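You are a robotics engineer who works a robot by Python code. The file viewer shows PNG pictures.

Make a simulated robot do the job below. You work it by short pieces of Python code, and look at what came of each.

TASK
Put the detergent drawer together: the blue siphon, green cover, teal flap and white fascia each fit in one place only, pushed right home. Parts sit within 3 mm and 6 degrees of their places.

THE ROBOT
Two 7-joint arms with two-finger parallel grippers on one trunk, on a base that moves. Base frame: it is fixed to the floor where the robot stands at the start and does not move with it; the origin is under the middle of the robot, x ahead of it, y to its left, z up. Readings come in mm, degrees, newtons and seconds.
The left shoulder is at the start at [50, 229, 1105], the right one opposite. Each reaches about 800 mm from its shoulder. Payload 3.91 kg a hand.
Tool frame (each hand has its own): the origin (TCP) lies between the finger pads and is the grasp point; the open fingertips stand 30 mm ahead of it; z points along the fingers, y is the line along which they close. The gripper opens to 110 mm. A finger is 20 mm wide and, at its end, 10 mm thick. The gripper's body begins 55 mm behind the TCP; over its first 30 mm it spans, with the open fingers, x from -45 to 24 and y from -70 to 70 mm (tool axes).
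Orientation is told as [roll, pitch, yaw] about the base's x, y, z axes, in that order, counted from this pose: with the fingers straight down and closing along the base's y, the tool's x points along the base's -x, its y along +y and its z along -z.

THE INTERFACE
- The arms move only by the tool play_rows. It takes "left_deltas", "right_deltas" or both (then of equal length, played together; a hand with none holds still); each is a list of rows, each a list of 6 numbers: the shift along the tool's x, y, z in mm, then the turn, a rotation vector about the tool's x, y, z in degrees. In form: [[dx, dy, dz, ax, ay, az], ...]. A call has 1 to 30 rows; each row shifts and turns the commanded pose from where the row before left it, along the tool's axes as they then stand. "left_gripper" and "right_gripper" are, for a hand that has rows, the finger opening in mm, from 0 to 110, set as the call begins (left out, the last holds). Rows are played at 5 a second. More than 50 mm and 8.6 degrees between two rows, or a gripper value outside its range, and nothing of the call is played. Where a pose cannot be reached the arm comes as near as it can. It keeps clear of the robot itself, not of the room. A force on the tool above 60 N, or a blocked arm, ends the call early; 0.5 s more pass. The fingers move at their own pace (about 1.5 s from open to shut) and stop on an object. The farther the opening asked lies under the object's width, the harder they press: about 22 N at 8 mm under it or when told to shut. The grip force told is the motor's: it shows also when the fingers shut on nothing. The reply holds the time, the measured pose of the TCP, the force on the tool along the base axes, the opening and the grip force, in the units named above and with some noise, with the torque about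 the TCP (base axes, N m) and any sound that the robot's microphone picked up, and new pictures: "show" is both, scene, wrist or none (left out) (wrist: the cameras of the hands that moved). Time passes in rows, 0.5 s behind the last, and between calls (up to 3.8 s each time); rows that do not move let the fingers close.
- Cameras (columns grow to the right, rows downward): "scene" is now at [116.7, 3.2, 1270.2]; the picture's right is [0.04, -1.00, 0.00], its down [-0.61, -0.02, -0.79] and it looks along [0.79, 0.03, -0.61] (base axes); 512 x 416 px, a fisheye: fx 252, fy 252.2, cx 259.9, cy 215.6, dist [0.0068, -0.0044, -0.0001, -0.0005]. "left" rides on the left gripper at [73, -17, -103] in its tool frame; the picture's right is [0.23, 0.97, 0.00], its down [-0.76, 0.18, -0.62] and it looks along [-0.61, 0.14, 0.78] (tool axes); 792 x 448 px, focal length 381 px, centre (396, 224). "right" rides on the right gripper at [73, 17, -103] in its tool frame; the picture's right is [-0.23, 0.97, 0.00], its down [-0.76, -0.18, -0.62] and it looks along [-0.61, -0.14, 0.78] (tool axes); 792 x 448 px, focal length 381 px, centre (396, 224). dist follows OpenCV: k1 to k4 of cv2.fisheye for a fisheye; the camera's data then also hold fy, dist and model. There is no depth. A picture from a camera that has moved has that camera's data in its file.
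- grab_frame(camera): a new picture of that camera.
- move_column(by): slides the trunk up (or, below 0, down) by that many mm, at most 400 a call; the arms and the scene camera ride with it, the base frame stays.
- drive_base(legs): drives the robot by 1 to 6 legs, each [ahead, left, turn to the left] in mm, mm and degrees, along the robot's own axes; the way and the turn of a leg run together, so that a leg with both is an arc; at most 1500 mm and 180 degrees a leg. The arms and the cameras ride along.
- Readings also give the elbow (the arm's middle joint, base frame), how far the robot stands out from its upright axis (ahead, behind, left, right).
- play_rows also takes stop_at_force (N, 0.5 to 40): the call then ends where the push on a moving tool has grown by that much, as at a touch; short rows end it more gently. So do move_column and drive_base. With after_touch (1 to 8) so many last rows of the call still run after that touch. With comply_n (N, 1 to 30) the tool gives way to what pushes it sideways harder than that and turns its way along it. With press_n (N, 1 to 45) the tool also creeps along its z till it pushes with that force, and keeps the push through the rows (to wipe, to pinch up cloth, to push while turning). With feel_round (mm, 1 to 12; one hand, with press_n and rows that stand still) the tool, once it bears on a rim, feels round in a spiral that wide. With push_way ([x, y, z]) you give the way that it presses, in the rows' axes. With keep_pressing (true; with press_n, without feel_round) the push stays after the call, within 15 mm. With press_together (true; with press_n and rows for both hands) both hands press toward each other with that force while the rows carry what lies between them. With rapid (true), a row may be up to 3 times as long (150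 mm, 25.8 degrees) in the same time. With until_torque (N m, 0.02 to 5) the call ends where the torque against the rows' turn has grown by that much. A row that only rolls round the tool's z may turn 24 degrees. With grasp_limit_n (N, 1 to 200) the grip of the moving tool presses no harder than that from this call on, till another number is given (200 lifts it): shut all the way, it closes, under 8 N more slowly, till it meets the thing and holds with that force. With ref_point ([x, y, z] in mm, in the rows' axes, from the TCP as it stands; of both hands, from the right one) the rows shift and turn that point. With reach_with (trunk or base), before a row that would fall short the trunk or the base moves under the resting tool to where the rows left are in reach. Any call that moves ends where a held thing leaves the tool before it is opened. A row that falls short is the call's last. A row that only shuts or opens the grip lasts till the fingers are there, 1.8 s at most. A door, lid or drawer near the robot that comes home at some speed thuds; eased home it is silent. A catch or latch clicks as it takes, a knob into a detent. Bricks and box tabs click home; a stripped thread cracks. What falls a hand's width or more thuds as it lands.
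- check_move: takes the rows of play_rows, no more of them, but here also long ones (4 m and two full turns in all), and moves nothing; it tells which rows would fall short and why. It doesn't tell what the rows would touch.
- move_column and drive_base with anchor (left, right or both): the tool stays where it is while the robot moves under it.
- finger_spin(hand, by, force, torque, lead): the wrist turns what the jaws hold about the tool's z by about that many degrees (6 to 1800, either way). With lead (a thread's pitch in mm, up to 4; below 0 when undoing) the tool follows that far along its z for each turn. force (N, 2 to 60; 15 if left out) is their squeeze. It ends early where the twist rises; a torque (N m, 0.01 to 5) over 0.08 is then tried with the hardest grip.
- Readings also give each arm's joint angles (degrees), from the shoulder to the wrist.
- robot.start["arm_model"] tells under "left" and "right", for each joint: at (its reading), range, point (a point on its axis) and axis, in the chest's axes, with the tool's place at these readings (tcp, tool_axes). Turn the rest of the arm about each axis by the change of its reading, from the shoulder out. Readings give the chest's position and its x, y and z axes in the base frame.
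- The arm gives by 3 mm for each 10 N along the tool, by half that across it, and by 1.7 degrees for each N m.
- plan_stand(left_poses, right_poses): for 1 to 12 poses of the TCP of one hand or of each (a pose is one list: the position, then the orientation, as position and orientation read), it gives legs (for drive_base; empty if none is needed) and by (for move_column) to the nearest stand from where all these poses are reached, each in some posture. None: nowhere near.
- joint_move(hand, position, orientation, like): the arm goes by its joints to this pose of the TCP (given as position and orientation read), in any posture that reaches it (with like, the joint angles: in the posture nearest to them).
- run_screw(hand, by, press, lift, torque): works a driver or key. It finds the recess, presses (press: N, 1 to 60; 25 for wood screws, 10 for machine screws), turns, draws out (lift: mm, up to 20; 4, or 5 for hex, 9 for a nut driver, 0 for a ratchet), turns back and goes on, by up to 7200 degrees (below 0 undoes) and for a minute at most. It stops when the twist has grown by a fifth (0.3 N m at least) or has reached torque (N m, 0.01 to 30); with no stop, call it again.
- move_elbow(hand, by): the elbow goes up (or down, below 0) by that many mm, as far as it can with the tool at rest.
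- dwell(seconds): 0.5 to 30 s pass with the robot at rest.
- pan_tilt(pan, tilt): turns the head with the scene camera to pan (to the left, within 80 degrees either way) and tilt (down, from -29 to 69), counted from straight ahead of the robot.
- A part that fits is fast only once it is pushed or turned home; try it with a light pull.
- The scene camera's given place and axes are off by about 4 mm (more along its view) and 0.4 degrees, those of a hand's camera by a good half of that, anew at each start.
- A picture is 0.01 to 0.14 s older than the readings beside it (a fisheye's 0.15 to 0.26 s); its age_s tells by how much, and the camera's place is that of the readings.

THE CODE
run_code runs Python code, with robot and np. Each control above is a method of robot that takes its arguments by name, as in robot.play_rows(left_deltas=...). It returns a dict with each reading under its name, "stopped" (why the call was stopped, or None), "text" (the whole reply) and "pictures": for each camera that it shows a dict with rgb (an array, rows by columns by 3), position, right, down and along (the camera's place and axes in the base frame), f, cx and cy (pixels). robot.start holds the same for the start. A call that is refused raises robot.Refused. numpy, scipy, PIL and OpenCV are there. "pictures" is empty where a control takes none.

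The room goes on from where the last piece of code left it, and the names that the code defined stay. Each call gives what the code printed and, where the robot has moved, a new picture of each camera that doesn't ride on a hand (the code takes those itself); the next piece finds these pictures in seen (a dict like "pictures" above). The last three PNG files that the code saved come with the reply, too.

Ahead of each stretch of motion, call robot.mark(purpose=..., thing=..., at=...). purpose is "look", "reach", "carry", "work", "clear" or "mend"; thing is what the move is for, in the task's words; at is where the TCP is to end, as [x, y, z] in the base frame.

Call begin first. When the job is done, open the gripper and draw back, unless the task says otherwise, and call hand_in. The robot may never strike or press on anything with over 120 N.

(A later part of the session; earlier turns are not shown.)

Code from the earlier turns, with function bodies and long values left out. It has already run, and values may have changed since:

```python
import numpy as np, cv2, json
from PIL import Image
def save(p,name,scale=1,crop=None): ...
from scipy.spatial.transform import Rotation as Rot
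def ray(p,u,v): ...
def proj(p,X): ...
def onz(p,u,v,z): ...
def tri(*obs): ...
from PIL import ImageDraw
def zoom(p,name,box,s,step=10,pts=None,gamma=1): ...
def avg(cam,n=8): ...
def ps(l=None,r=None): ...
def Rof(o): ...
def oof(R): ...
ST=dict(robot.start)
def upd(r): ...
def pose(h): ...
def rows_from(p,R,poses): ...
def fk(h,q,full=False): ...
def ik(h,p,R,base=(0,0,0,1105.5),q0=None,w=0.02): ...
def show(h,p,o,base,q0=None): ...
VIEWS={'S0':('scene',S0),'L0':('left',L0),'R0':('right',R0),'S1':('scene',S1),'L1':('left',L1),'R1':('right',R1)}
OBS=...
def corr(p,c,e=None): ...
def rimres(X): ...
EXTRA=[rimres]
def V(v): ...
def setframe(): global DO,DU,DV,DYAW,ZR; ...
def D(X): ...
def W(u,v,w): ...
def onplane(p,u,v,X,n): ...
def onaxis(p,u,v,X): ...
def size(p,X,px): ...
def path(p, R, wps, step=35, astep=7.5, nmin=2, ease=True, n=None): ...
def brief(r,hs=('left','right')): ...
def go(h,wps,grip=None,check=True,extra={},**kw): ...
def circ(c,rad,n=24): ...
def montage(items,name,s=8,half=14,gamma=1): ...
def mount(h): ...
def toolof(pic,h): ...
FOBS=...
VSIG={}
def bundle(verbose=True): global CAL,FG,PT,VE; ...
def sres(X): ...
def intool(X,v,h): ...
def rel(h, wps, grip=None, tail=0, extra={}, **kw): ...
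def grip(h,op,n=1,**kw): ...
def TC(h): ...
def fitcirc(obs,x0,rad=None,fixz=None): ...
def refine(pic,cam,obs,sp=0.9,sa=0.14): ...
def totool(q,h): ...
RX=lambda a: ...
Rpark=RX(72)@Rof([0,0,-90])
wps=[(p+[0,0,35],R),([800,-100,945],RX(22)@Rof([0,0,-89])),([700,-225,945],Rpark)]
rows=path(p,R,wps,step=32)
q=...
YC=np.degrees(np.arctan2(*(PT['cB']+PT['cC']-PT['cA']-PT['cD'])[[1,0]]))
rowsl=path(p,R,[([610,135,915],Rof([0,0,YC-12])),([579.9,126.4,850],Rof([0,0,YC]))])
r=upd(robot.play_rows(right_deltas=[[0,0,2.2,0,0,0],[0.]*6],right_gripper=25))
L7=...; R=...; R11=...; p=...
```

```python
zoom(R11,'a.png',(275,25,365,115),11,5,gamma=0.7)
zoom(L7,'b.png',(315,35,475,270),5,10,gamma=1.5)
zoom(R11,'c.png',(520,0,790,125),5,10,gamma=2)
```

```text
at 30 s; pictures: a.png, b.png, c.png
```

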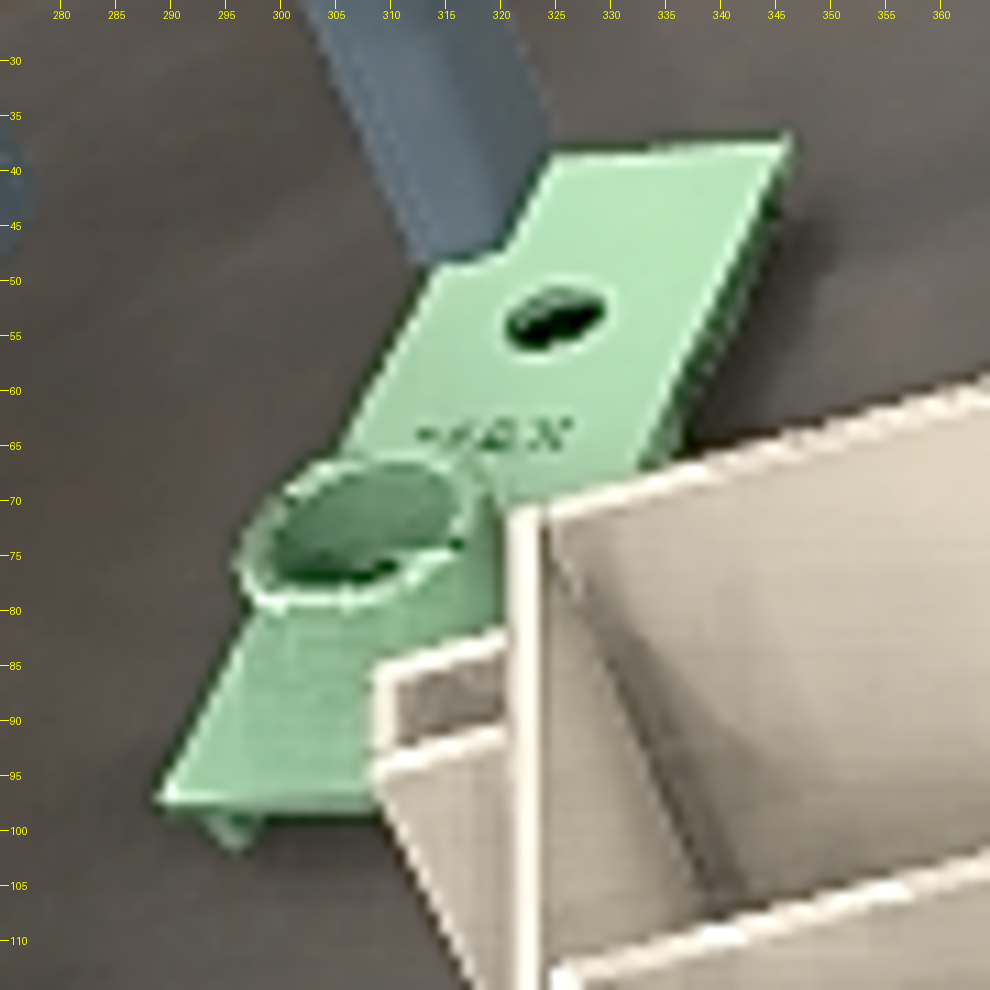

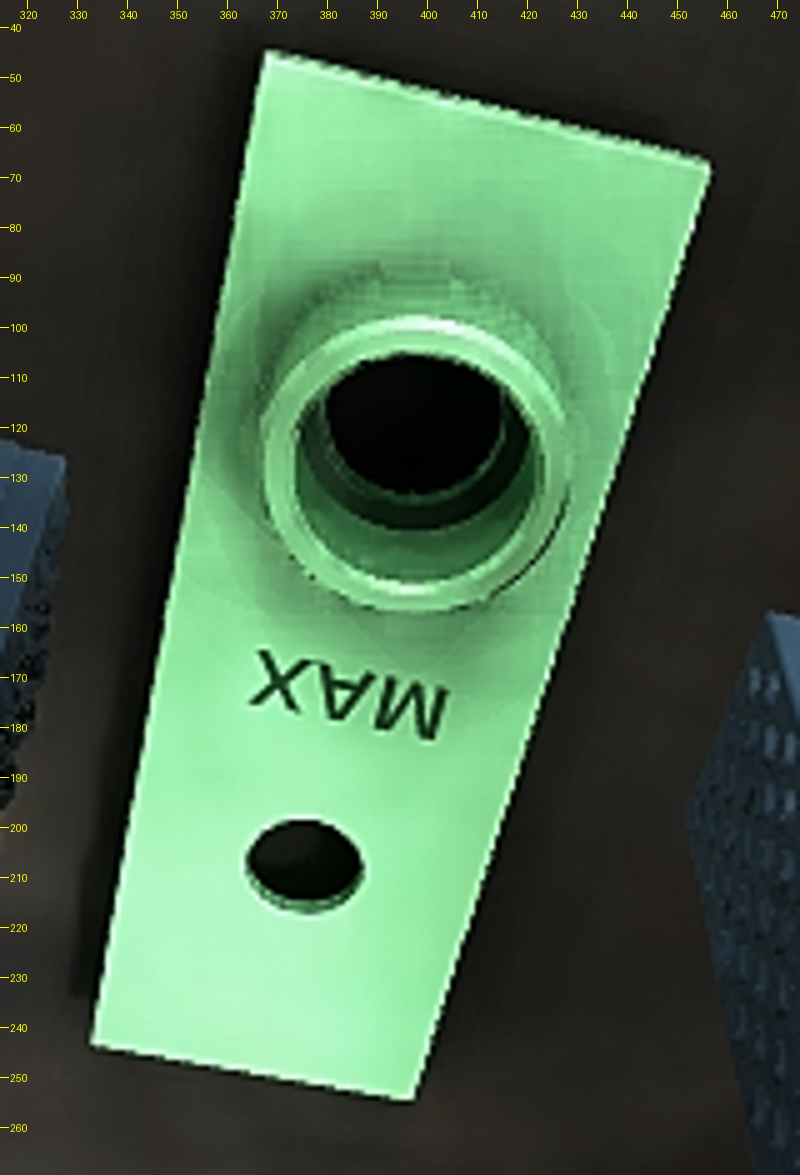

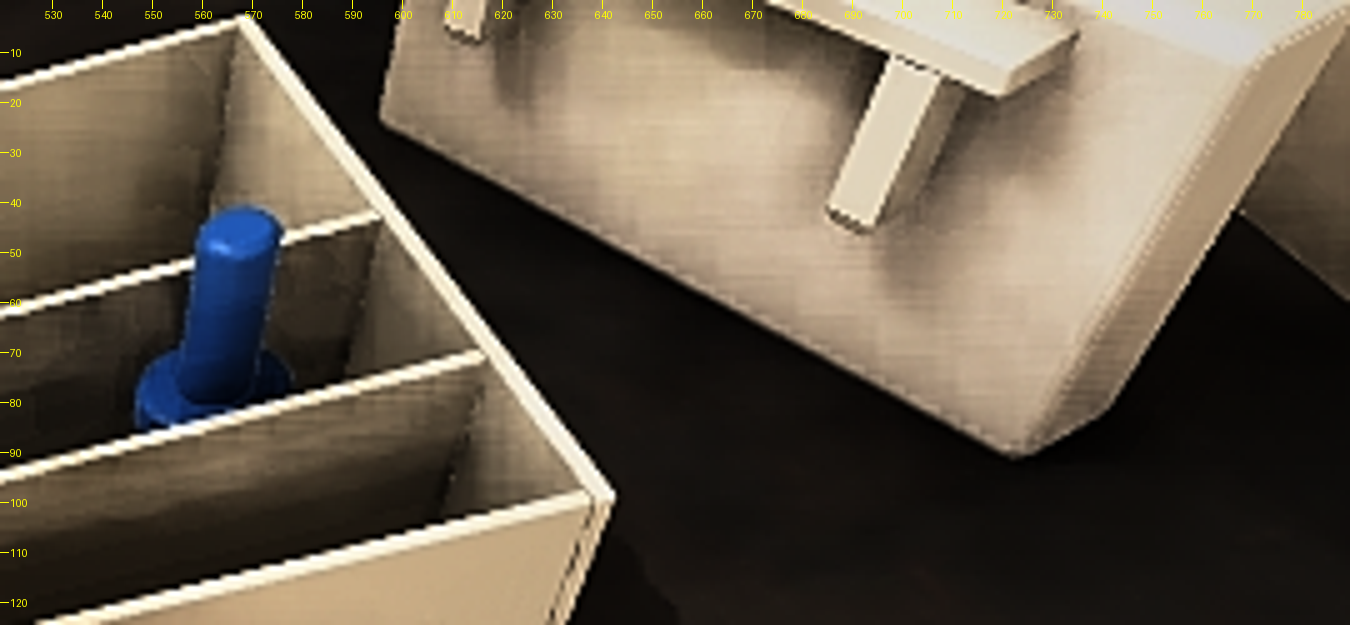

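```python
VIEWS.update(L7=('left',L7),R11=('right',R11));VSIG.update(L7=1.8,R11=2)
for v in ['R8','L5']: VIEWS.pop(v,None)
for n,uv in dict(cD=(367.7,45.2),cA=(456.5,67.5),cC=(332.5,243.3),cB=(397,254.7),chole=(375.4,207.7),collar=(397.3,127.7)).items(): OBS[n]['L7']=uv
for n,uv in dict(cA=(288.7,97.3),cB=(324.7,38.5),cC=(346.3,37.3),chole=(324.9,53.5),collar=(307,72.8),FL=(322.3,71.7),F2=(322.8,113.8),BL=(567.7,4),B2=(597,42.3),B1=(618,70),BR=(639.7,98.3)).items(): OBS[n]['R11']=uv
FOBS+= [('left',52,1,-1,(327.7,126)),('left',52,1,1,(467.7,157)),('left',52,-1,1,(452,197))]
FOBS[6]=('right',35.8,-1,-1,(349.3,194))
FOBS+= [('right',35.8,1,-1,(333.7,153.2)),('right',35.8,1,1,(431,132.2))]
def sres(X): return list((X['siphfl']-X['siphtop'])[:2]/0.1)+list((X['siphbase']-X['siphtop'])[:2]/0.1)
EXTRA[1]=sres
bundle();print()
for k in ['cA','cB','cC','cD','chole','collar']: print(k,intool(PT[k],'L7','left').round(1))
r11=V('R11');print('stem',onaxis(r11,567.7,45.5,PT['pipe']),PT['pipe'])
cu=(PT['cB']-PT['cA']);cu/=np.linalg.norm(cu);cv=np.array([-cu[1],cu[0],0])
for off in [2,4,6]:
    X=onplane(r11,296,102,PT['cA']-off*cv,cv);print('rib foot',off,(X-PT['cA'])@cu,X[2])
```

```text
S0 rms 0.27 [ 0.2  0.  -0.2 -0.   0.  -0. ] []
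L0 rms 0.18 [-0.5  0.4 -0.4 -0.  -0.1 -0. ] []
R0 rms 0.27 [-0.3 -0.1  0.2  0.  -0.1  0.1] []
L1 rms 0.12 [ 0.7  0.6  0.3 -0.1  0.1 -0. ] []
R1 rms 0.2 [ 0.3  0.6  0.2 -0.1  0.1  0.1] []
S2 rms 0.27 [-0.3  0.   0.3 -0.  -0.   0. ] []
L2 rms 0.13 [ 0.1  0.2  0.4 -0.   0.1 -0. ] []
R2 rms 0.11 [-0.2 -0.2  0.1 -0.  -0.   0. ] []
R7 rms 0.14 [-0.5  0.2  0.8 -0.  -0.1 -0. ] []
L4 rms 0.15 [ 0.1  0.2  0.4 -0.1  0.1 -0. ] []
L7 rms 0.24 [ 0.8  0.  -0.1  0.  -0.   0.1] []
R11 rms 1.18 [-0.3 -0.3 -0.4  0.1 -0.  -0.1] [('cB', [-5.4, 0.9])]
finger [ 9.77  0.98 28.99] yaw 2.611557639179502
scene [-1.02  0.67  2.69 -0.12  0.11 -0.17]
left [ 0.17 -0.69  0.97 -0.1   0.16 -0.16]
right [ 3.13 -0.31  0.11  0.12  0.01  0.08]
FR [ 630.3 -100.2  835.5]; F1 [628.8 -66.3 835.4]; F2 [627.  -27.4 835.5]; FL [624.1  36.9 835.4]; BR [867.2 -89.4 835.5]; B1 [865.6 -55.6 835.5]; B2 [863.8 -16.6 835.5]; BL [860.9  47.7 835.4]; pipe [831.2 -37.4 819.5]; siphtop [ 771.6 -251.5  828. ]; flaptop [765.9 166.6 833.3]; cA [551.3 104.4 770.4]; cB [586.4 219.4 770.6]; cC [626.3 207.2 770.6]; cD [591.   92.2 770.5]; chole [596.3 181.2 770.5]; collar [579.9 126.9 782.4]; siphfl [ 771.6 -251.5  799.7]; siphbase [ 771.6 -251.5  761.2]; 
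cA [27.7 22.9 79.5]
cB [-92.5  23.3  78.9]
cC [-92.6 -18.4  79.1]
cD [ 27.6 -18.6  79.5]
chole [-58.9   2.6  79.1]
collar [-2.2  2.2 67.5]
stem [831.53267731 -37.53489367 853.91346658] [831.15306632 -37.37708375 819.4913109 ]
rib foot 2 5.512017559734413 758.1017308973835
rib foot 4 3.04357301271846 760.1617744394038
rib foot 6 0.5751284657026046 762.221817981424
at 30 s; pictures: none, as the robot has not moved
```

```python
OBS['cB'].pop('R11')
robot.mark(purpose='reach',thing='green cover',at=[580,127,801])
rel('left',[([-2.2,2.2,25],),([-2.2,2.2,48.3],)],grip=44,step=15)
L8=avg('left',4);m=TC('left')
zoom(L8,'a.png',(300,50,500,290),4.5,10,proj(m,np.r_[circ([0,0,19.2],15.2),circ([-56.7,0.4,30.8],6.6)]))
```

```text
t 31.4 stopped None
left [578.8, 128.1, 800.9] [-0.3, 0.2, 73.0] F [0.0, -0.3, 0.5] T [-0.01, 0.0, -0.05] open 44.2 0.0 q [  74.   43.  -98.  127. -111.   82.  -20.]
  > left joints allow a turn about the tool's z of: [160.0, -200.0]
at 31 s; pictures: scene, a.png
```

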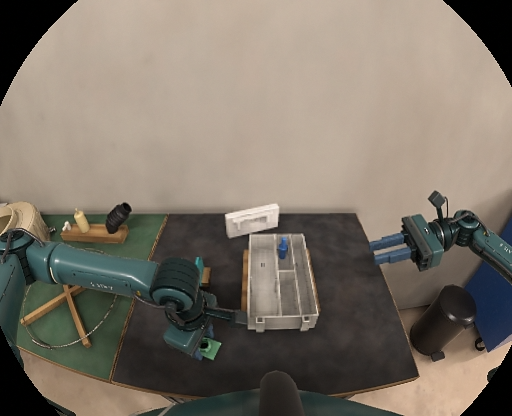

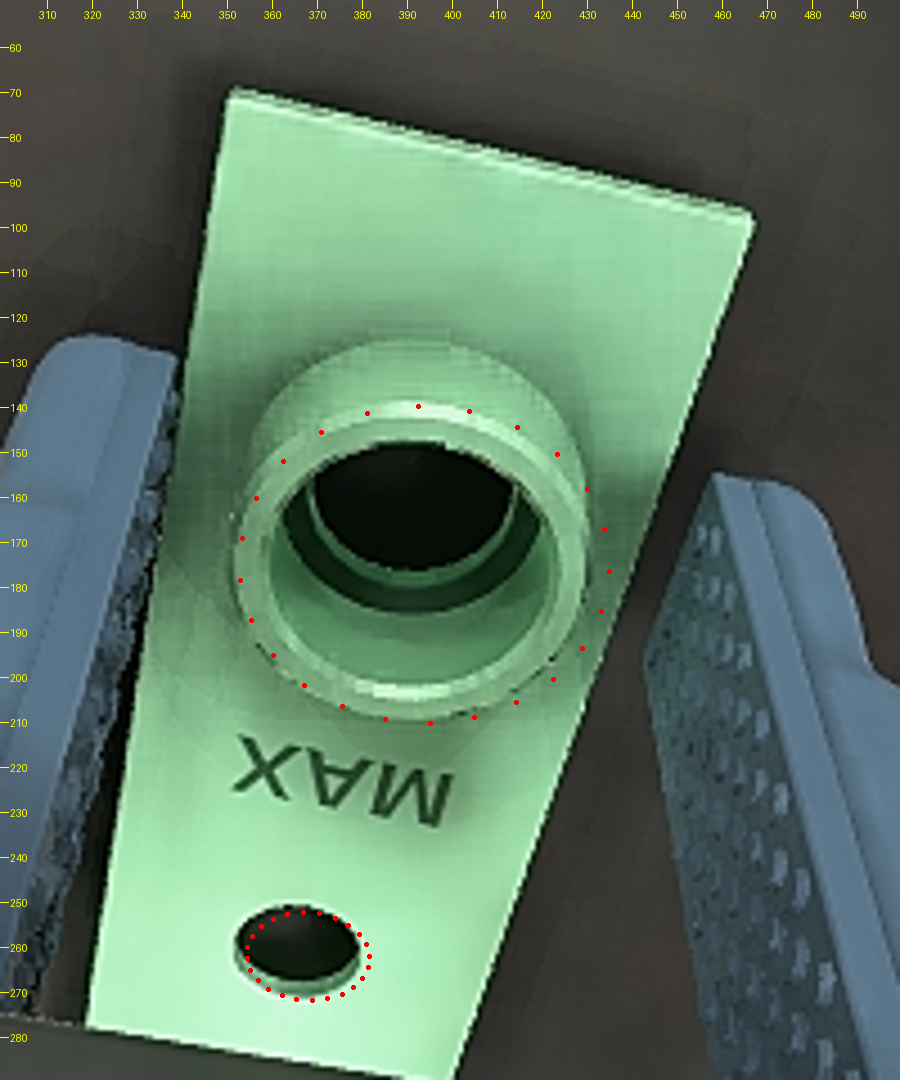

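```python
r=upd(robot.play_rows(left_deltas=[[0.2,-0.8,0,0,0,0]]+[[0.]*6]*4,left_gripper=0));brief(r,['left'])
if 25<r['left_opening']<33:
    T=PT['pipe']-56.7*DU
    robot.mark(purpose='carry',thing='green cover',at=[T[0],T[1],869])
    p,R=pose('left')
    go('left',[(p+[2,-1,45],[0,0,YC]),([612,103,903],[0,0,YC-18]),([740,-20,915],[0,0,DYAW+9]),([T[0],T[1],905],[0,0,DYAW])],step=30)
    L9=avg('left');R12=avg('right');save(L9,'a.png',1.6);save(R12,'b.png',1.6)
```

```text
t 32.9 stopped None
left [577.9, 127.7, 801.1] [-0.3, 0.2, 73.0] F [0.1, 0.5, 0.3] T [-0.01, 0.0, -0.01] open 28.8 22.0 q [  74.   42.  -98.  127. -111.   82.  -20.]
  > left joints allow a turn about the tool's z of: [160.0, -200.0]
t 36.1 stopped None
left [776.9, -41.9, 904.4] [0.2, 0.3, 2.6] F [-0.7, -1.3, -1.5] T [0.02, -0.02, 0.03] open 28.8 22.2 q [  88.    1.  -89.   64.  -92.   90. -115.]
  > left joints allow a turn about the tool's z of: [50.0, -290.0]
at 36 s; pictures: scene, a.png, b.png
```

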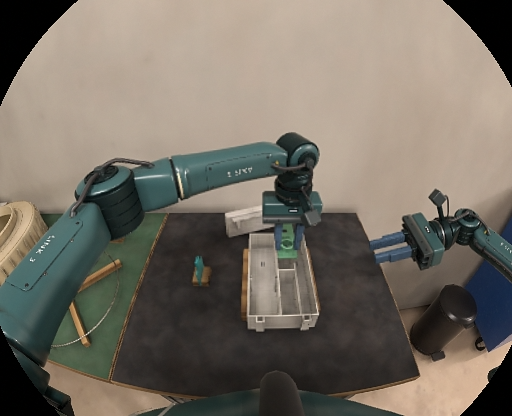

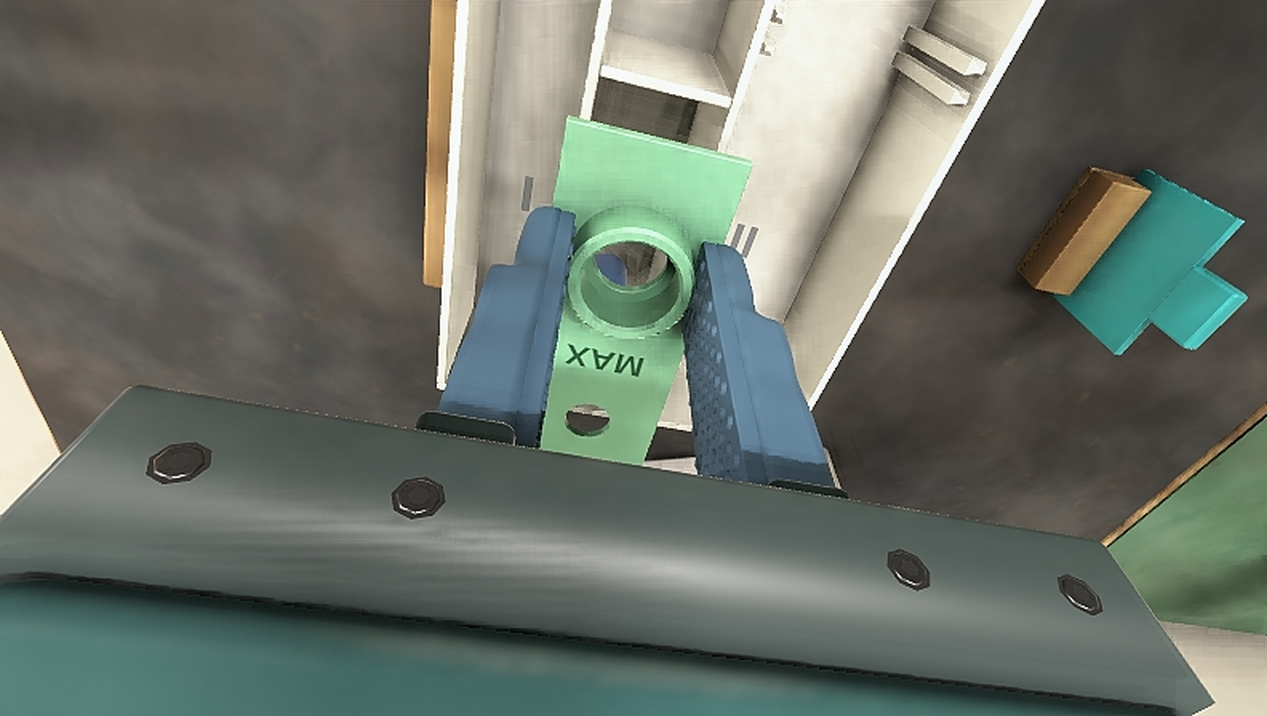

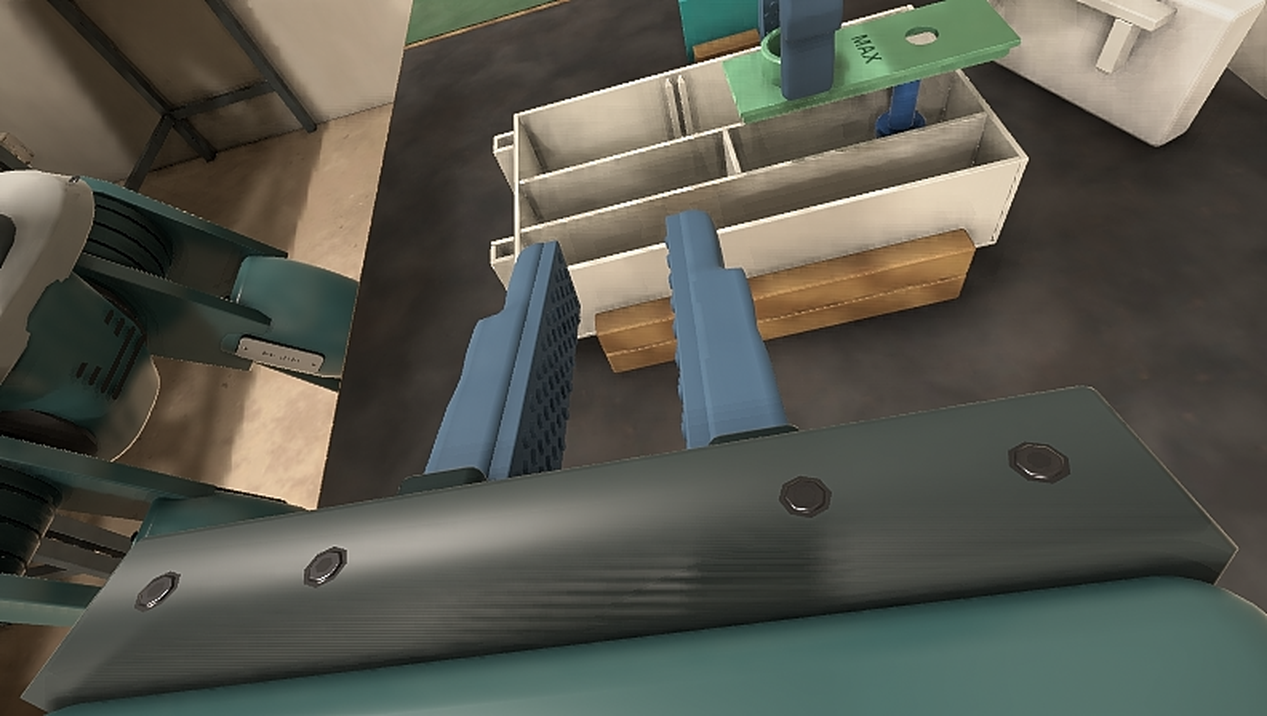

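```python
zoom(L9,'a.png',(335,0,505,120),8,10,gamma=1.8)
zoom(R12,'b.png',(440,0,650,125),6.5,10,gamma=1.3)
montage([(L9,(276,241)),(L9,(367,262)),(L9,(338,277)),(L9,(404,285)),(L9,(510,250)),(R12,(322,72)),(R12,(323,114)),(R12,(323,146))],'c.png',10,17,1.5)
```

```text
at 36 s; pictures: b.png, t.png, c.png
```

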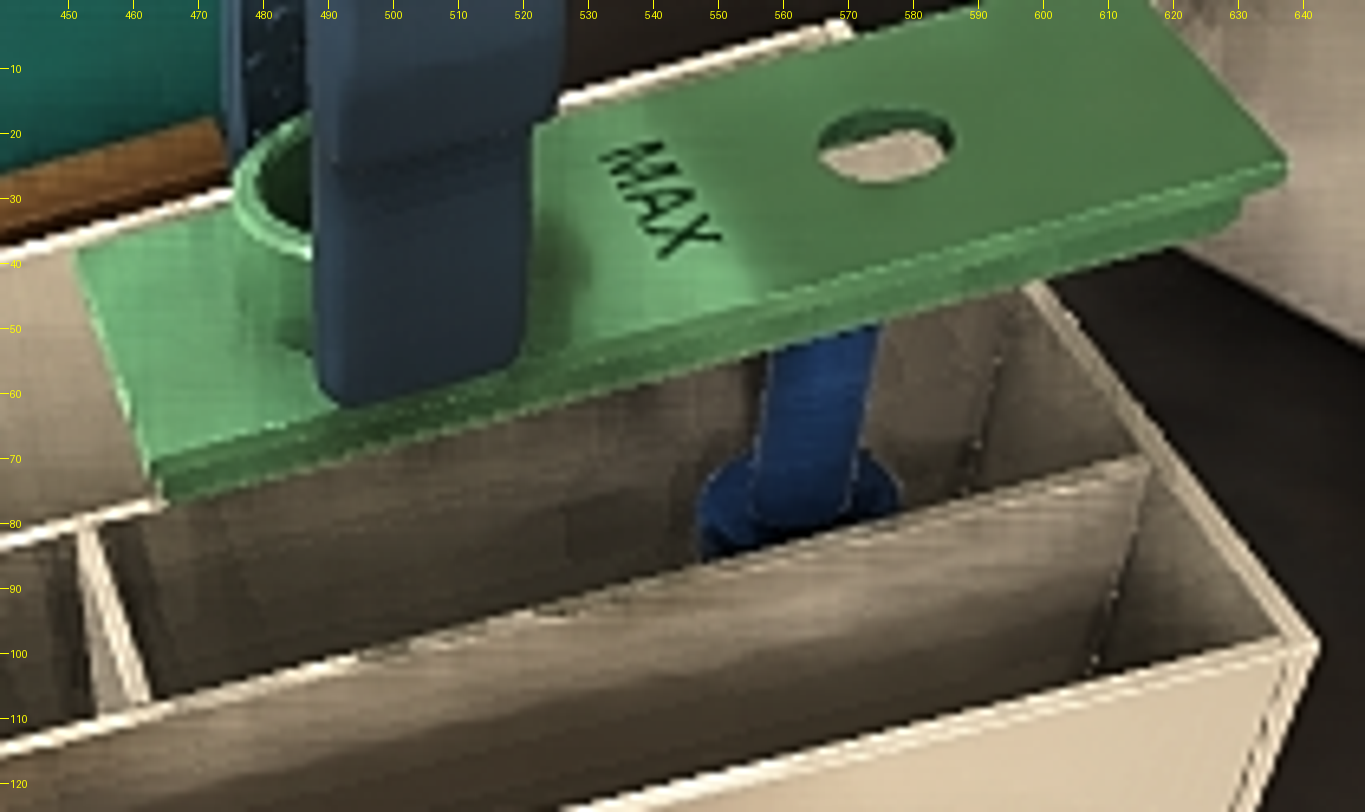

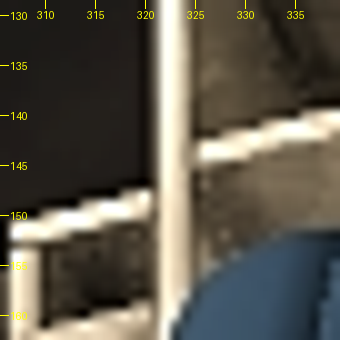

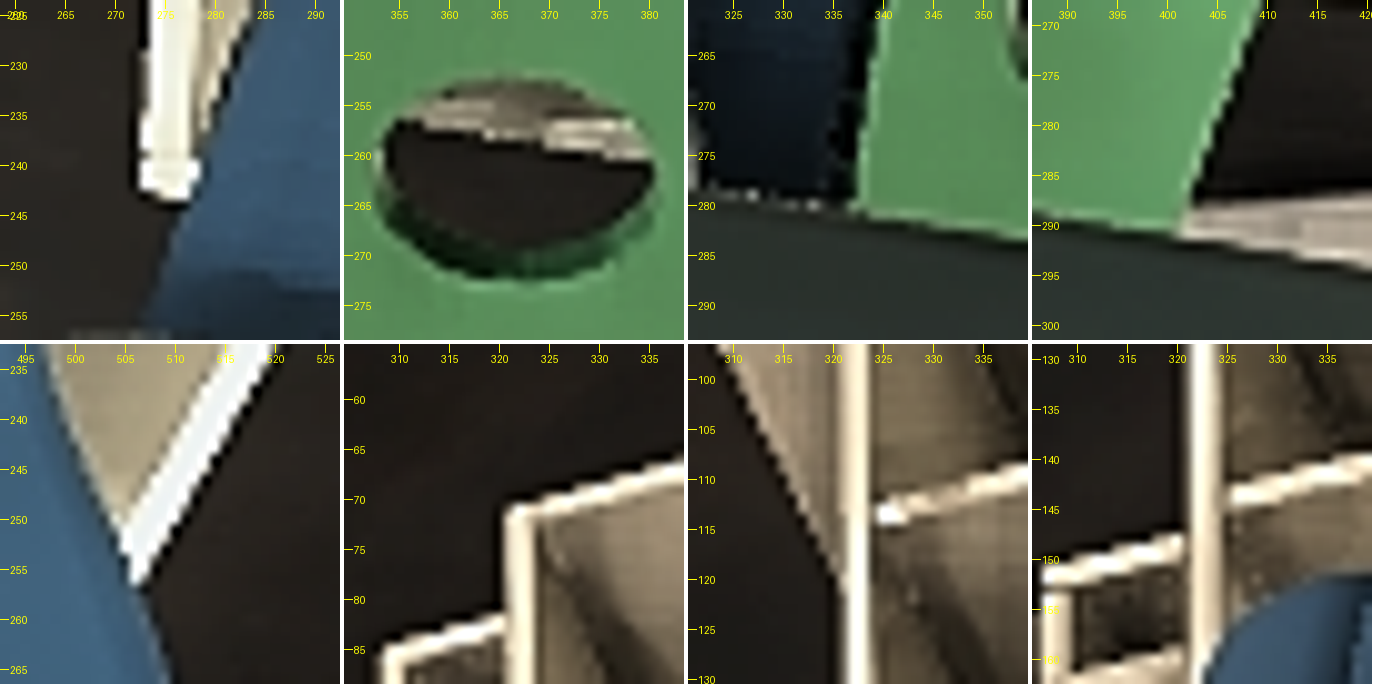

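```python
def zim(p,box,s,step=10,gamma=1):
    rgb=p['rgb']
    if gamma!=1: rgb=(255*(rgb/255.)**gamma).astype(np.uint8)
    im=Image.fromarray(rgb).crop(box); im=im.resize((int(im.width*s),int(im.height*s)),Image.BICUBIC)
    d=ImageDraw.Draw(im)
    for u in range((box[0]//step+1)*step,box[2],step):
        x=(u-box[0]+.5)*s; d.line([(x,0),(x,8)],fill='red'); d.text((x-8,9),str(u),fill='red')
    for v in range((box[1]//step+1)*step,box[3],step):
        y=(v-box[1]+.5)*s; d.line([(0,y),(8,y)],fill='red'); d.text((10,y-5),str(v),fill='red')
    return im
def montage(items,name,s=8,half=14,gamma=1):
    tiles=[]
    for it in items:
        p,(u,v)=it[:2];u0=int(round(u))-half;v0=int(round(v))-half
        tiles.append(zim(p,(u0,v0,u0+2*half,v0+2*half),s,5,it[2] if len(it)>2 else gamma))
    w=tiles[0].width+4;nc=min(len(tiles),1400//w);nr=-(-len(tiles)//nc)
    im=Image.new('RGB',(w*nc,w*nr),'white')
    for i,t in enumerate(tiles): im.paste(t,((i%nc)*w,(i//nc)*w))
    im.save(name)
zim(L9,(335,0,505,120),8,10,1.8).save('a.png')
zim(L9,(545,0,660,90),10,5,1.8).save('b.png')
zim(L9,(625,90,790,230),7,10,1).save('c.png')
```

```text
at 36 s; pictures: a.png, b.png, c.png
```

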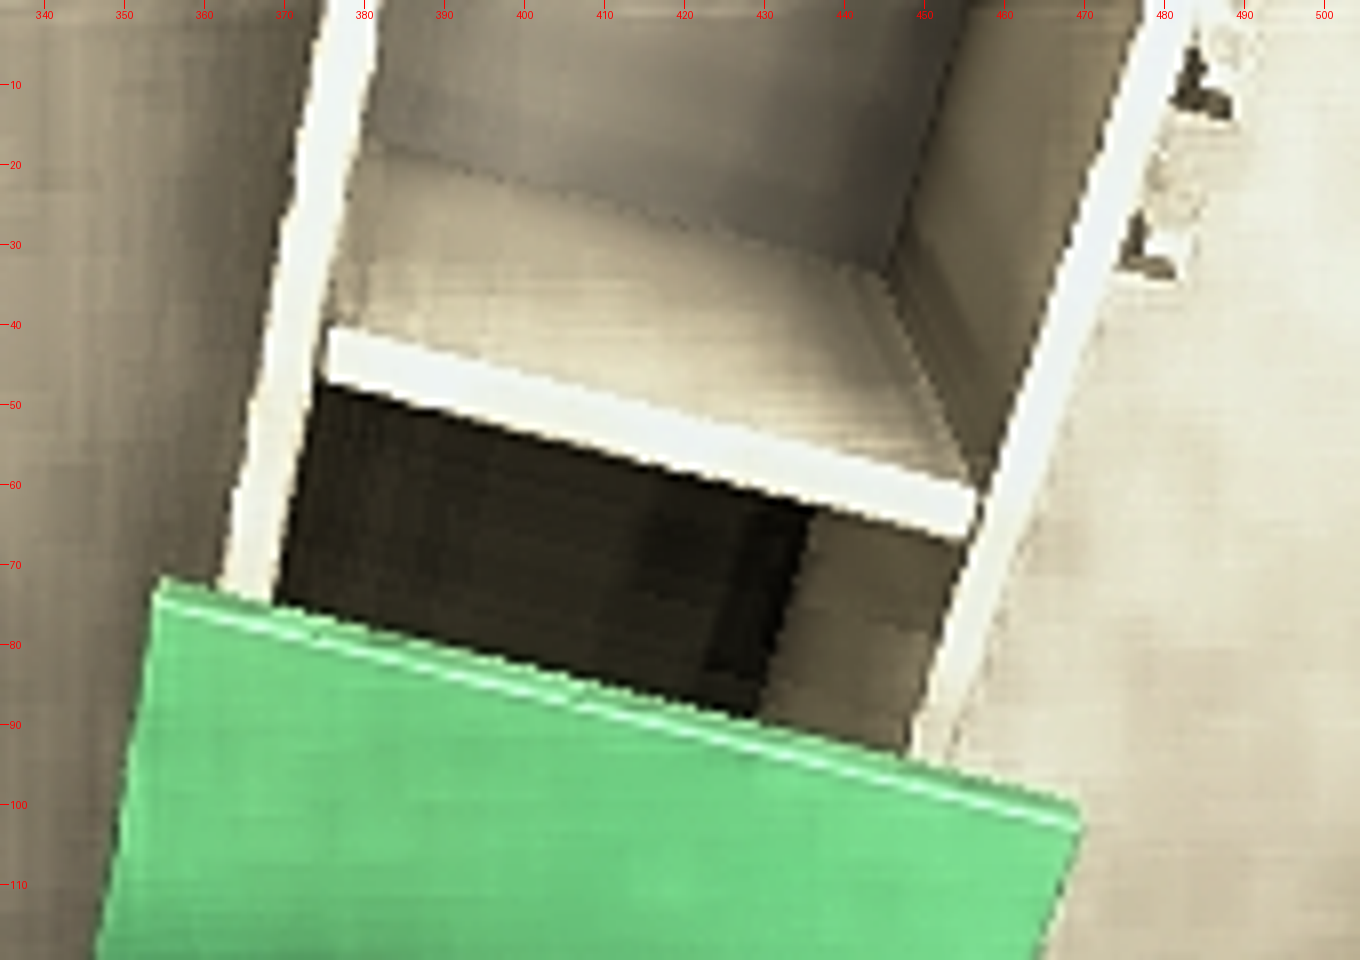

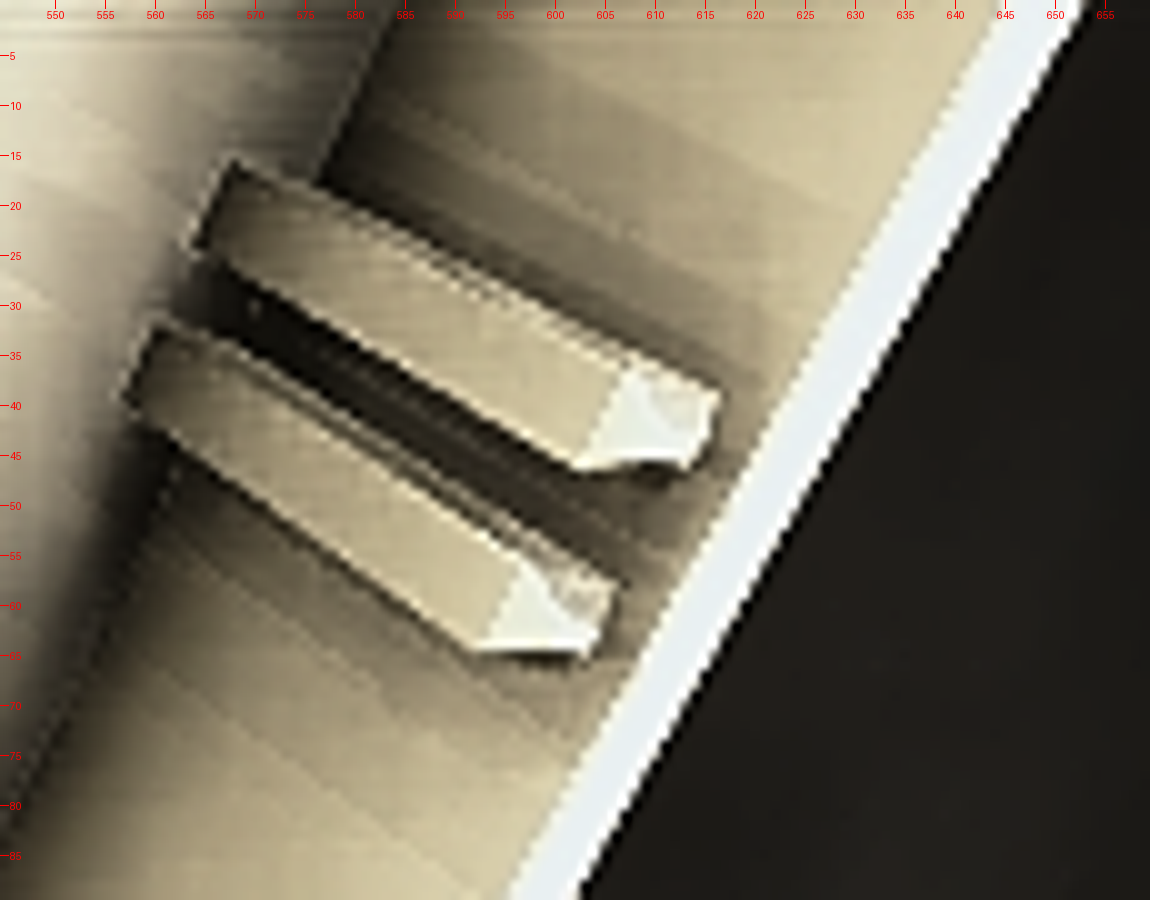

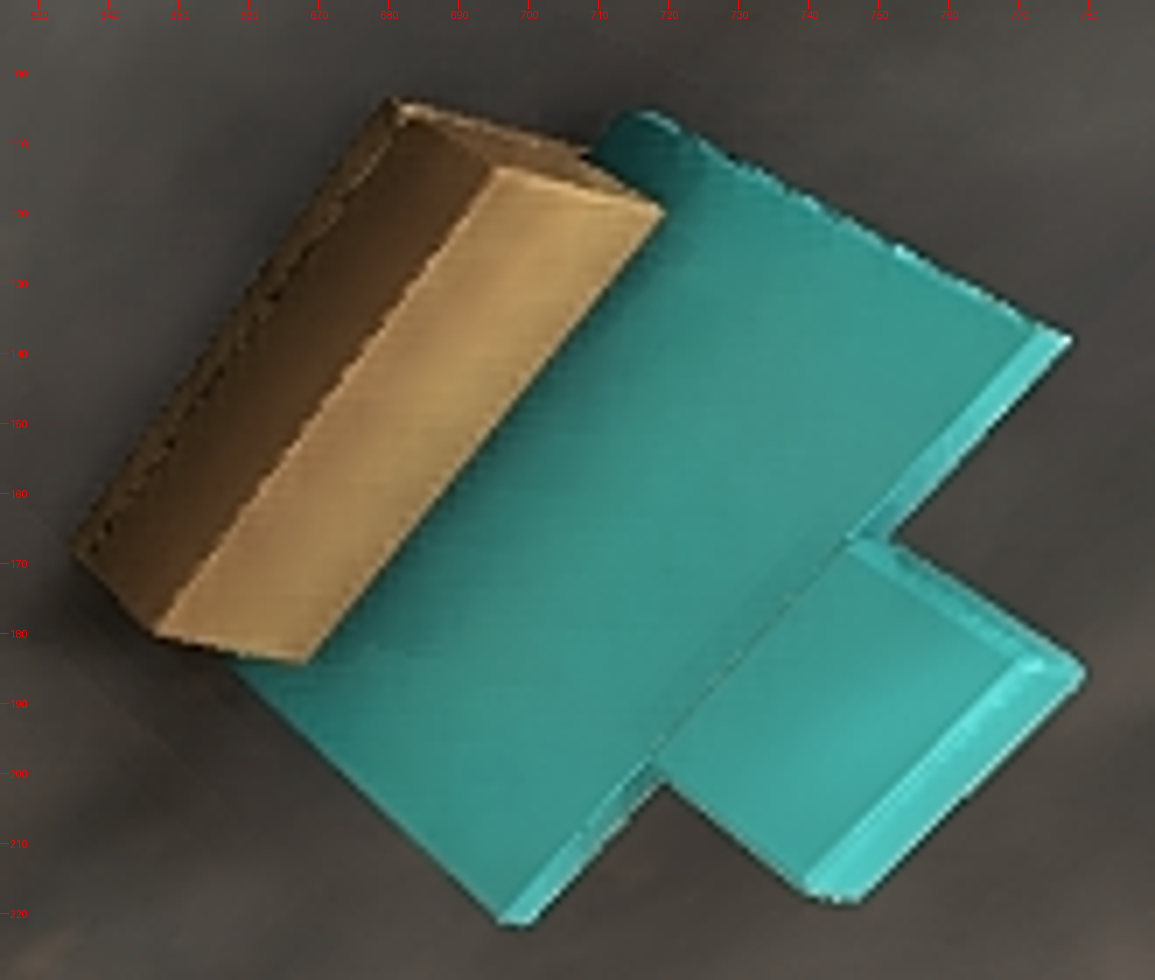

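```python
VIEWS.update(L9=('left',L9),R12=('right',R12));VSIG.update(L9=1.8,R12=2)
OBS['X1']=dict(L9=(371,42.8),R7=(249.8,168.7),R12=(461.7,108.7),R1=(494,110))
OBS['X2']=dict(L9=(459.5,64.3),R7=(215.3,104.7),R12=(452.5,80),R1=(533.8,99.2))
OBS['BR']['L9']=(275.3,241.5)
for n,uv in dict(FL=(322.1,71.7),F2=(322.5,114),F1=(322.9,144),B1=(617.7,70),BR=(639.7,98.3)).items(): OBS[n]['R12']=uv
OBS['hD']=dict(L9=(353.7,74),R12=(462.3,70));OBS['hA']=dict(L9=(469.5,102.7),R12=(451,38));OBS['hhole']=dict(L9=(366.8,262.3),R12=(575.8,22))
OBS['pN']=dict(L9=(775,137),R1=(733.3,36.8));OBS['pF']=dict(L9=(698,220.7),R1=(718.5,98.2))
OBS['tN']=dict(L9=(775,185),R1=(743.7,63),L0=(327,254));OBS['tF']=dict(L9=(743.5,217),R1=(737,86.5),L0=(326,268.5))
def xres(X):
    r=[]
    for k,a,b in [('X1','F1','B1'),('X2','F2','B2')]:
        d=X[b]-X[a];d/=np.linalg.norm(d);e=X[k]-X[a];e=e-d*(e@d);r+=list(e[1:]/0.1)
    r.append((X['X2']-X['X1'])@d/0.1)
    # left wall line seen in L9
    return r
EXTRA.append(xres)
bundle();print()
for k in ['F1','F2','FL','BR','X1','X2','pipe','hD','hA','hhole']: print(k,D(PT[k]),intool(PT[k],'L9','left').round(1))
l9=V('L9');r12=V('R12')
print('left wall',[D(onz(l9,*uv,ZR)) for uv in[(648,0),(599,88),(507,252)]])
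print('hC',D(onz(r12,637.3,24.3,PT['hhole'][2])))
p,R=totool(l9,'left');print(p,oof(R))
```

```text
S0 rms 0.26 [ 0.2  0.  -0.2 -0.   0.  -0. ] []
L0 rms 0.18 [-0.5  0.4 -0.5 -0.  -0.1 -0. ] []
R0 rms 0.27 [-0.4  0.   0.2  0.  -0.1  0.1] []
L1 rms 0.12 [ 0.7  0.6  0.4 -0.1  0.1 -0. ] []
R1 rms 0.25 [ 0.1  0.5  0.3 -0.1  0.   0.2] []
S2 rms 0.27 [-0.3  0.   0.3 -0.  -0.   0. ] []
L2 rms 0.12 [ 0.1  0.2  0.4 -0.   0.1 -0. ] []
R2 rms 0.11 [-0.3 -0.2  0.1 -0.  -0.  -0. ] []
R7 rms 0.19 [-0.5  0.2  0.8  0.  -0.1 -0. ] []
L4 rms 0.14 [ 0.1  0.3  0.4 -0.1  0.1 -0. ] []
L7 rms 0.19 [ 0.9  0.  -0.2  0.   0.   0.1] []
R11 rms 0.16 [-0.5 -0.1 -0.3  0.1 -0.  -0.1] []
L9 rms 0.18 [-0.   0.6  0.5  0.  -0.  -0. ] []
R12 rms 0.21 [-0.6 -0.1 -0.1  0.1 -0.  -0.1] []
finger [ 9.76  0.94 29.05] yaw 2.6228859808172644
scene [-1.06  0.62  2.73 -0.14  0.11 -0.18]
left [ 0.11 -0.56  1.22 -0.02  0.18 -0.18]
right [ 3.03 -0.24  0.33  0.17  0.04  0.07]
FR [ 630.4 -100.2  835.2]; F1 [628.8 -66.2 835.2]; F2 [627.1 -27.5 835.2]; FL [624.1  36.8 835.1]; BR [867.2 -89.4 835.2]; B1 [865.6 -55.4 835.2]; B2 [863.8 -16.7 835.2]; BL [860.9  47.7 835.2]; pipe [831.2 -37.4 819.2]; siphtop [ 771.5 -251.5  827.7]; flaptop [766.1 166.8 832.7]; cA [551.2 104.4 770.1]; cB [586.  219.2 770.4]; cC [626.2 207.3 770.3]; cD [590.9  92.3 770.3]; chole [596.2 181.2 770.3]; collar [579.8 126.9 782.1]; siphfl [ 771.5 -251.6  799.4]; siphbase [ 771.5 -251.5  760.8]; X1 [745.8 -60.9 835.3]; X2 [744.  -22.1 835.2]; hD [748.1 -64.7 873.3]; hA [746.4 -23.1 873.5]; hhole [833.6 -39.8 872.6]; pN [736.6 165.5 813. ]; pF [796.5 168.  813.3]; tN [755.6 166.6 832.8]; tF [777.8 167.7 832.9]; 
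F1 [-0. 34.  0.] [148.6 -17.3  69.6]
F2 [-0.  72.8 -0. ] [148.6  21.5  69.9]
FL [-0.000e+00  1.372e+02 -1.000e-01] [148.6  85.9  70.3]
BR [237.1  -0.   -0. ] [-88.5 -51.4  68. ]
X1 [1.17e+02 3.40e+01 1.00e-01] [ 31.6 -17.3  68.8]
X2 [117.   72.8  -0. ] [31.5 21.4 69.2]
pipe [203.4  53.5 -16. ] [-54.9   2.   84.5]
hD [119.2  30.1  38.1] [ 29.7 -21.   30.8]
hA [119.4  71.7  38.3] [29.4 20.6 30.8]
hhole [205.7  51.1  37.4] [-56.9  -0.1  31.1]
left wall [array([ 76.8, 136.7,   0. ]), array([112., 137.,   0.]), array([214.1, 137.5,   0. ])]
hC [238.6  30.5  37.4]
[776.92462296 -42.50759077 904.00886227] [0.36216641 0.34098495 2.65562853]
at 36 s; pictures: none, as the robot has not moved
```

```python
def delta(p,R,pt,Rt): return (R.T@(pt-p),Rot.from_matrix(R.T@Rt).as_rotvec(degrees=True))
hole_t=np.array([-56.9,-0.1,31.1])
Rt=Rof([0.1,-0.15,DYAW-0.1]);pt=W(203.4,53.45,24)-Rt@hole_t
d=delta(p,R,pt,Rt);print(d)
robot.mark(purpose='carry',thing='green cover',at=(pt-[0,0,21.5]).round(1).tolist())
rel('left',[d],n=3)
L10=avg('left');R13=avg('right')
zim(L10,(335,30,505,130),8,10,1.8).save('a.png')
zim(R13,(440,0,650,125),6.5,10,1.3).save('b.png')
montage([(L10,(272,260)),(L10,(367,262))],'c.png',10,25,1.5)
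```

```text
(array([ 2.49074137,  2.57410793, 13.89541004]), array([ 0.26194345, -0.49151654,  0.13076159]))
t 37.1 stopped None
left [773.6, -38.3, 891.2] [-0.3, -0.2, 2.7] F [1.2, -0.1, 0.6] T [0.01, -0.04, -0.01] open 28.8 22.5 q [  87.    2.  -90.   66.  -93.   88. -113.]
  > left joints allow a turn about the tool's z of: [50.0, -300.0]
at 37 s; pictures: scene, a.png, b.png, c.png
```

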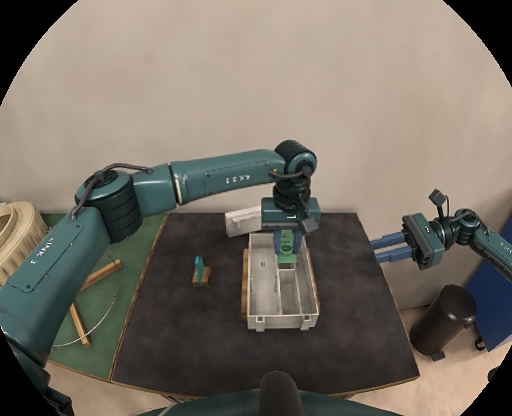

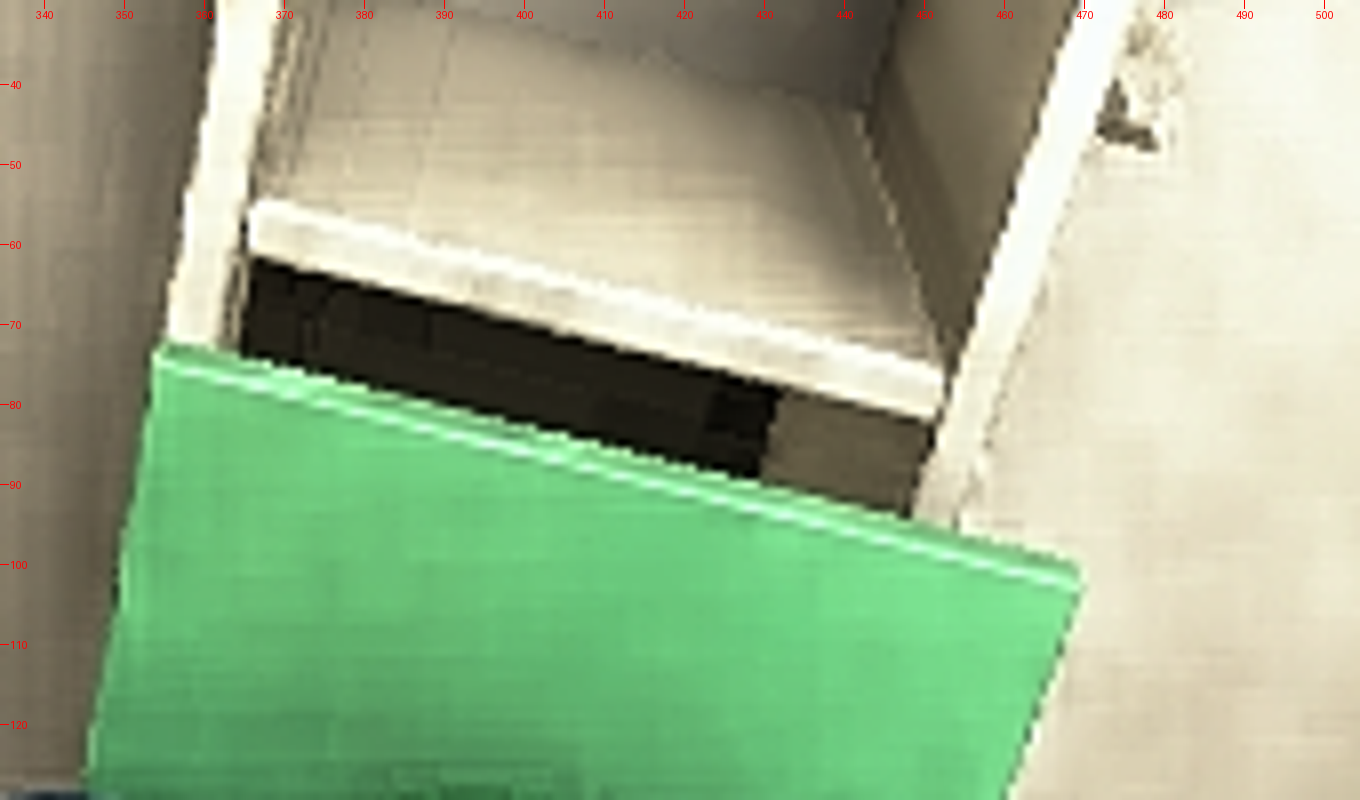

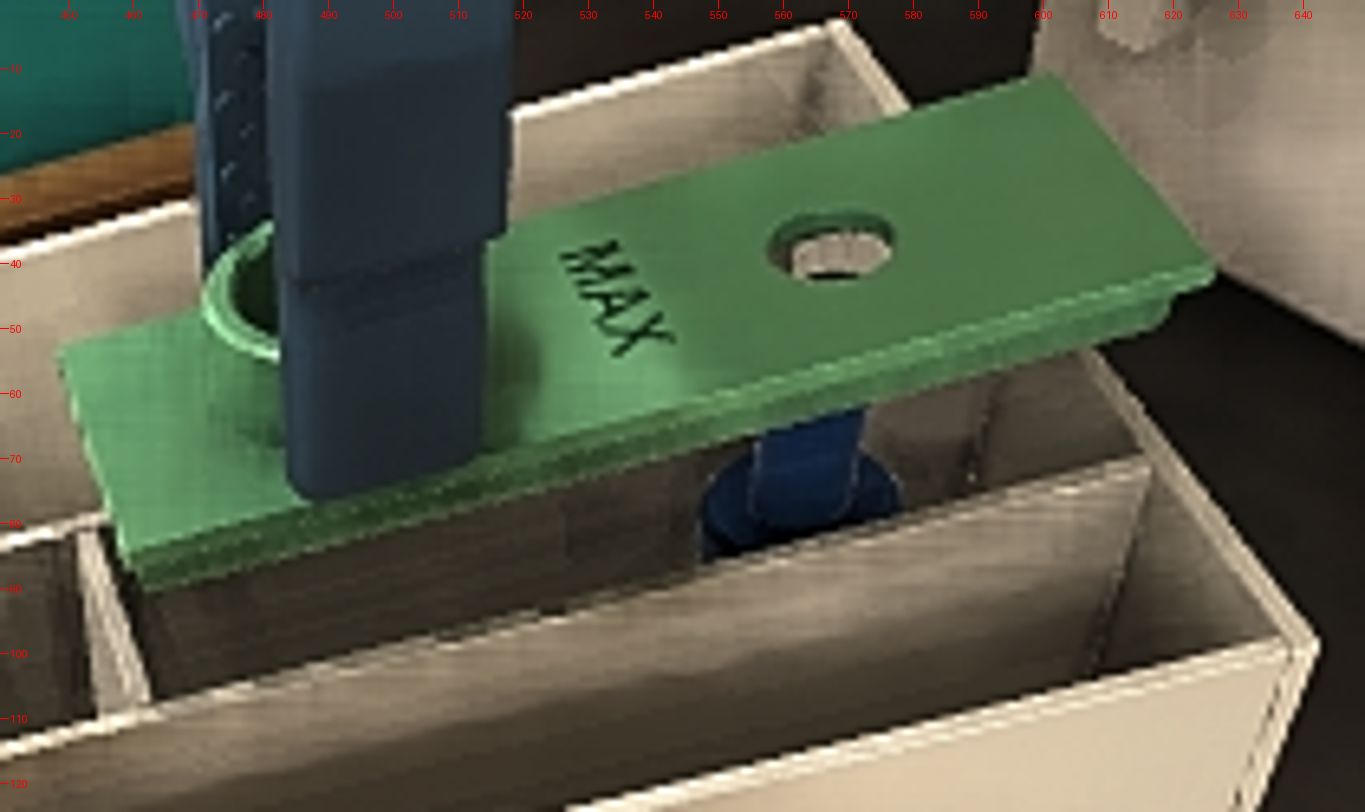

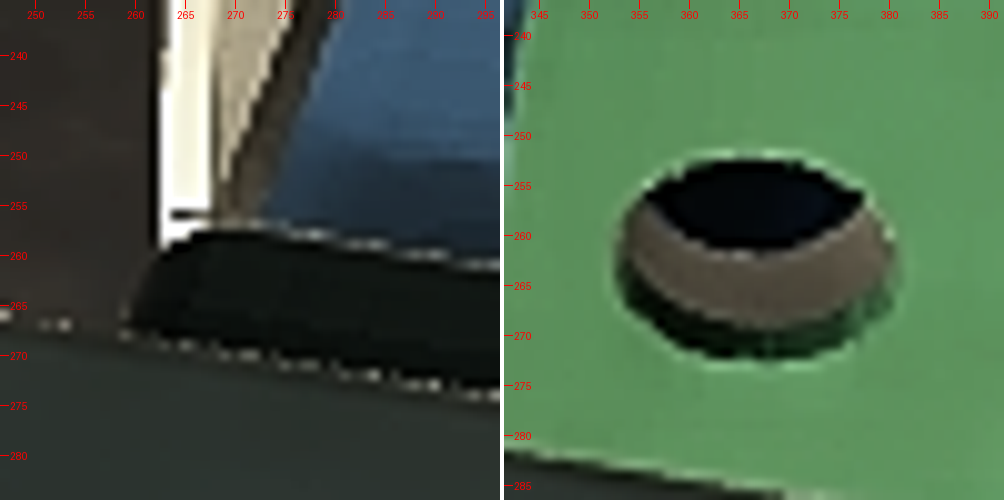

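```python
l10=refine(L10,'left',[('X1',(361,56.7)),('X2',(456,79.5)),('BR',(265.3,258.3))])
r13=refine(R13,'right',[('BL',(567.7,4)),('B1',(617.7,70)),('BR',(639.7,98.3)),('X1',(461.7,108.7)),('X2',(452.5,80)),('FL',(322.1,71.7))])
for n,a,b in [('D',(353.7,74),(459.3,84)),('A',(469.5,102.7),(448.3,53.3)),('hole',(366.8,262.3),(567.3,37.2))]:
    X,e=tri((l10,*a),(r13,*b));print(n,D(X),e)
print(D(onz(r13,626,40.3,ZR+24.5)),D(onz(r13,601,10.7,ZR+24.5)))
p,R=totool(l10,'left');print(p,oof(R),D(p+R@hole_t))
```

```text
refine [ 0.23  0.08  0.87 -0.01 -0.07  0.17] 0.37
refine [-0.43  0.   -0.07  0.09 -0.   -0.05] 0.54
D [116.5  33.1  24.7] [0.3, 0.3]
A [116.6  74.7  24.3] [0.1, 0.1]
hole [202.6  53.9  24.9] [0.2, 0.2]
[236.3  34.   24.5] [236.3  76.1  24.5]
[773.77149428 -39.360849   890.42646893] [-0.22893701 -0.09472626  2.57009449] [202.9  53.9  24.2]
at 37 s; pictures: none, as the robot has not moved
```

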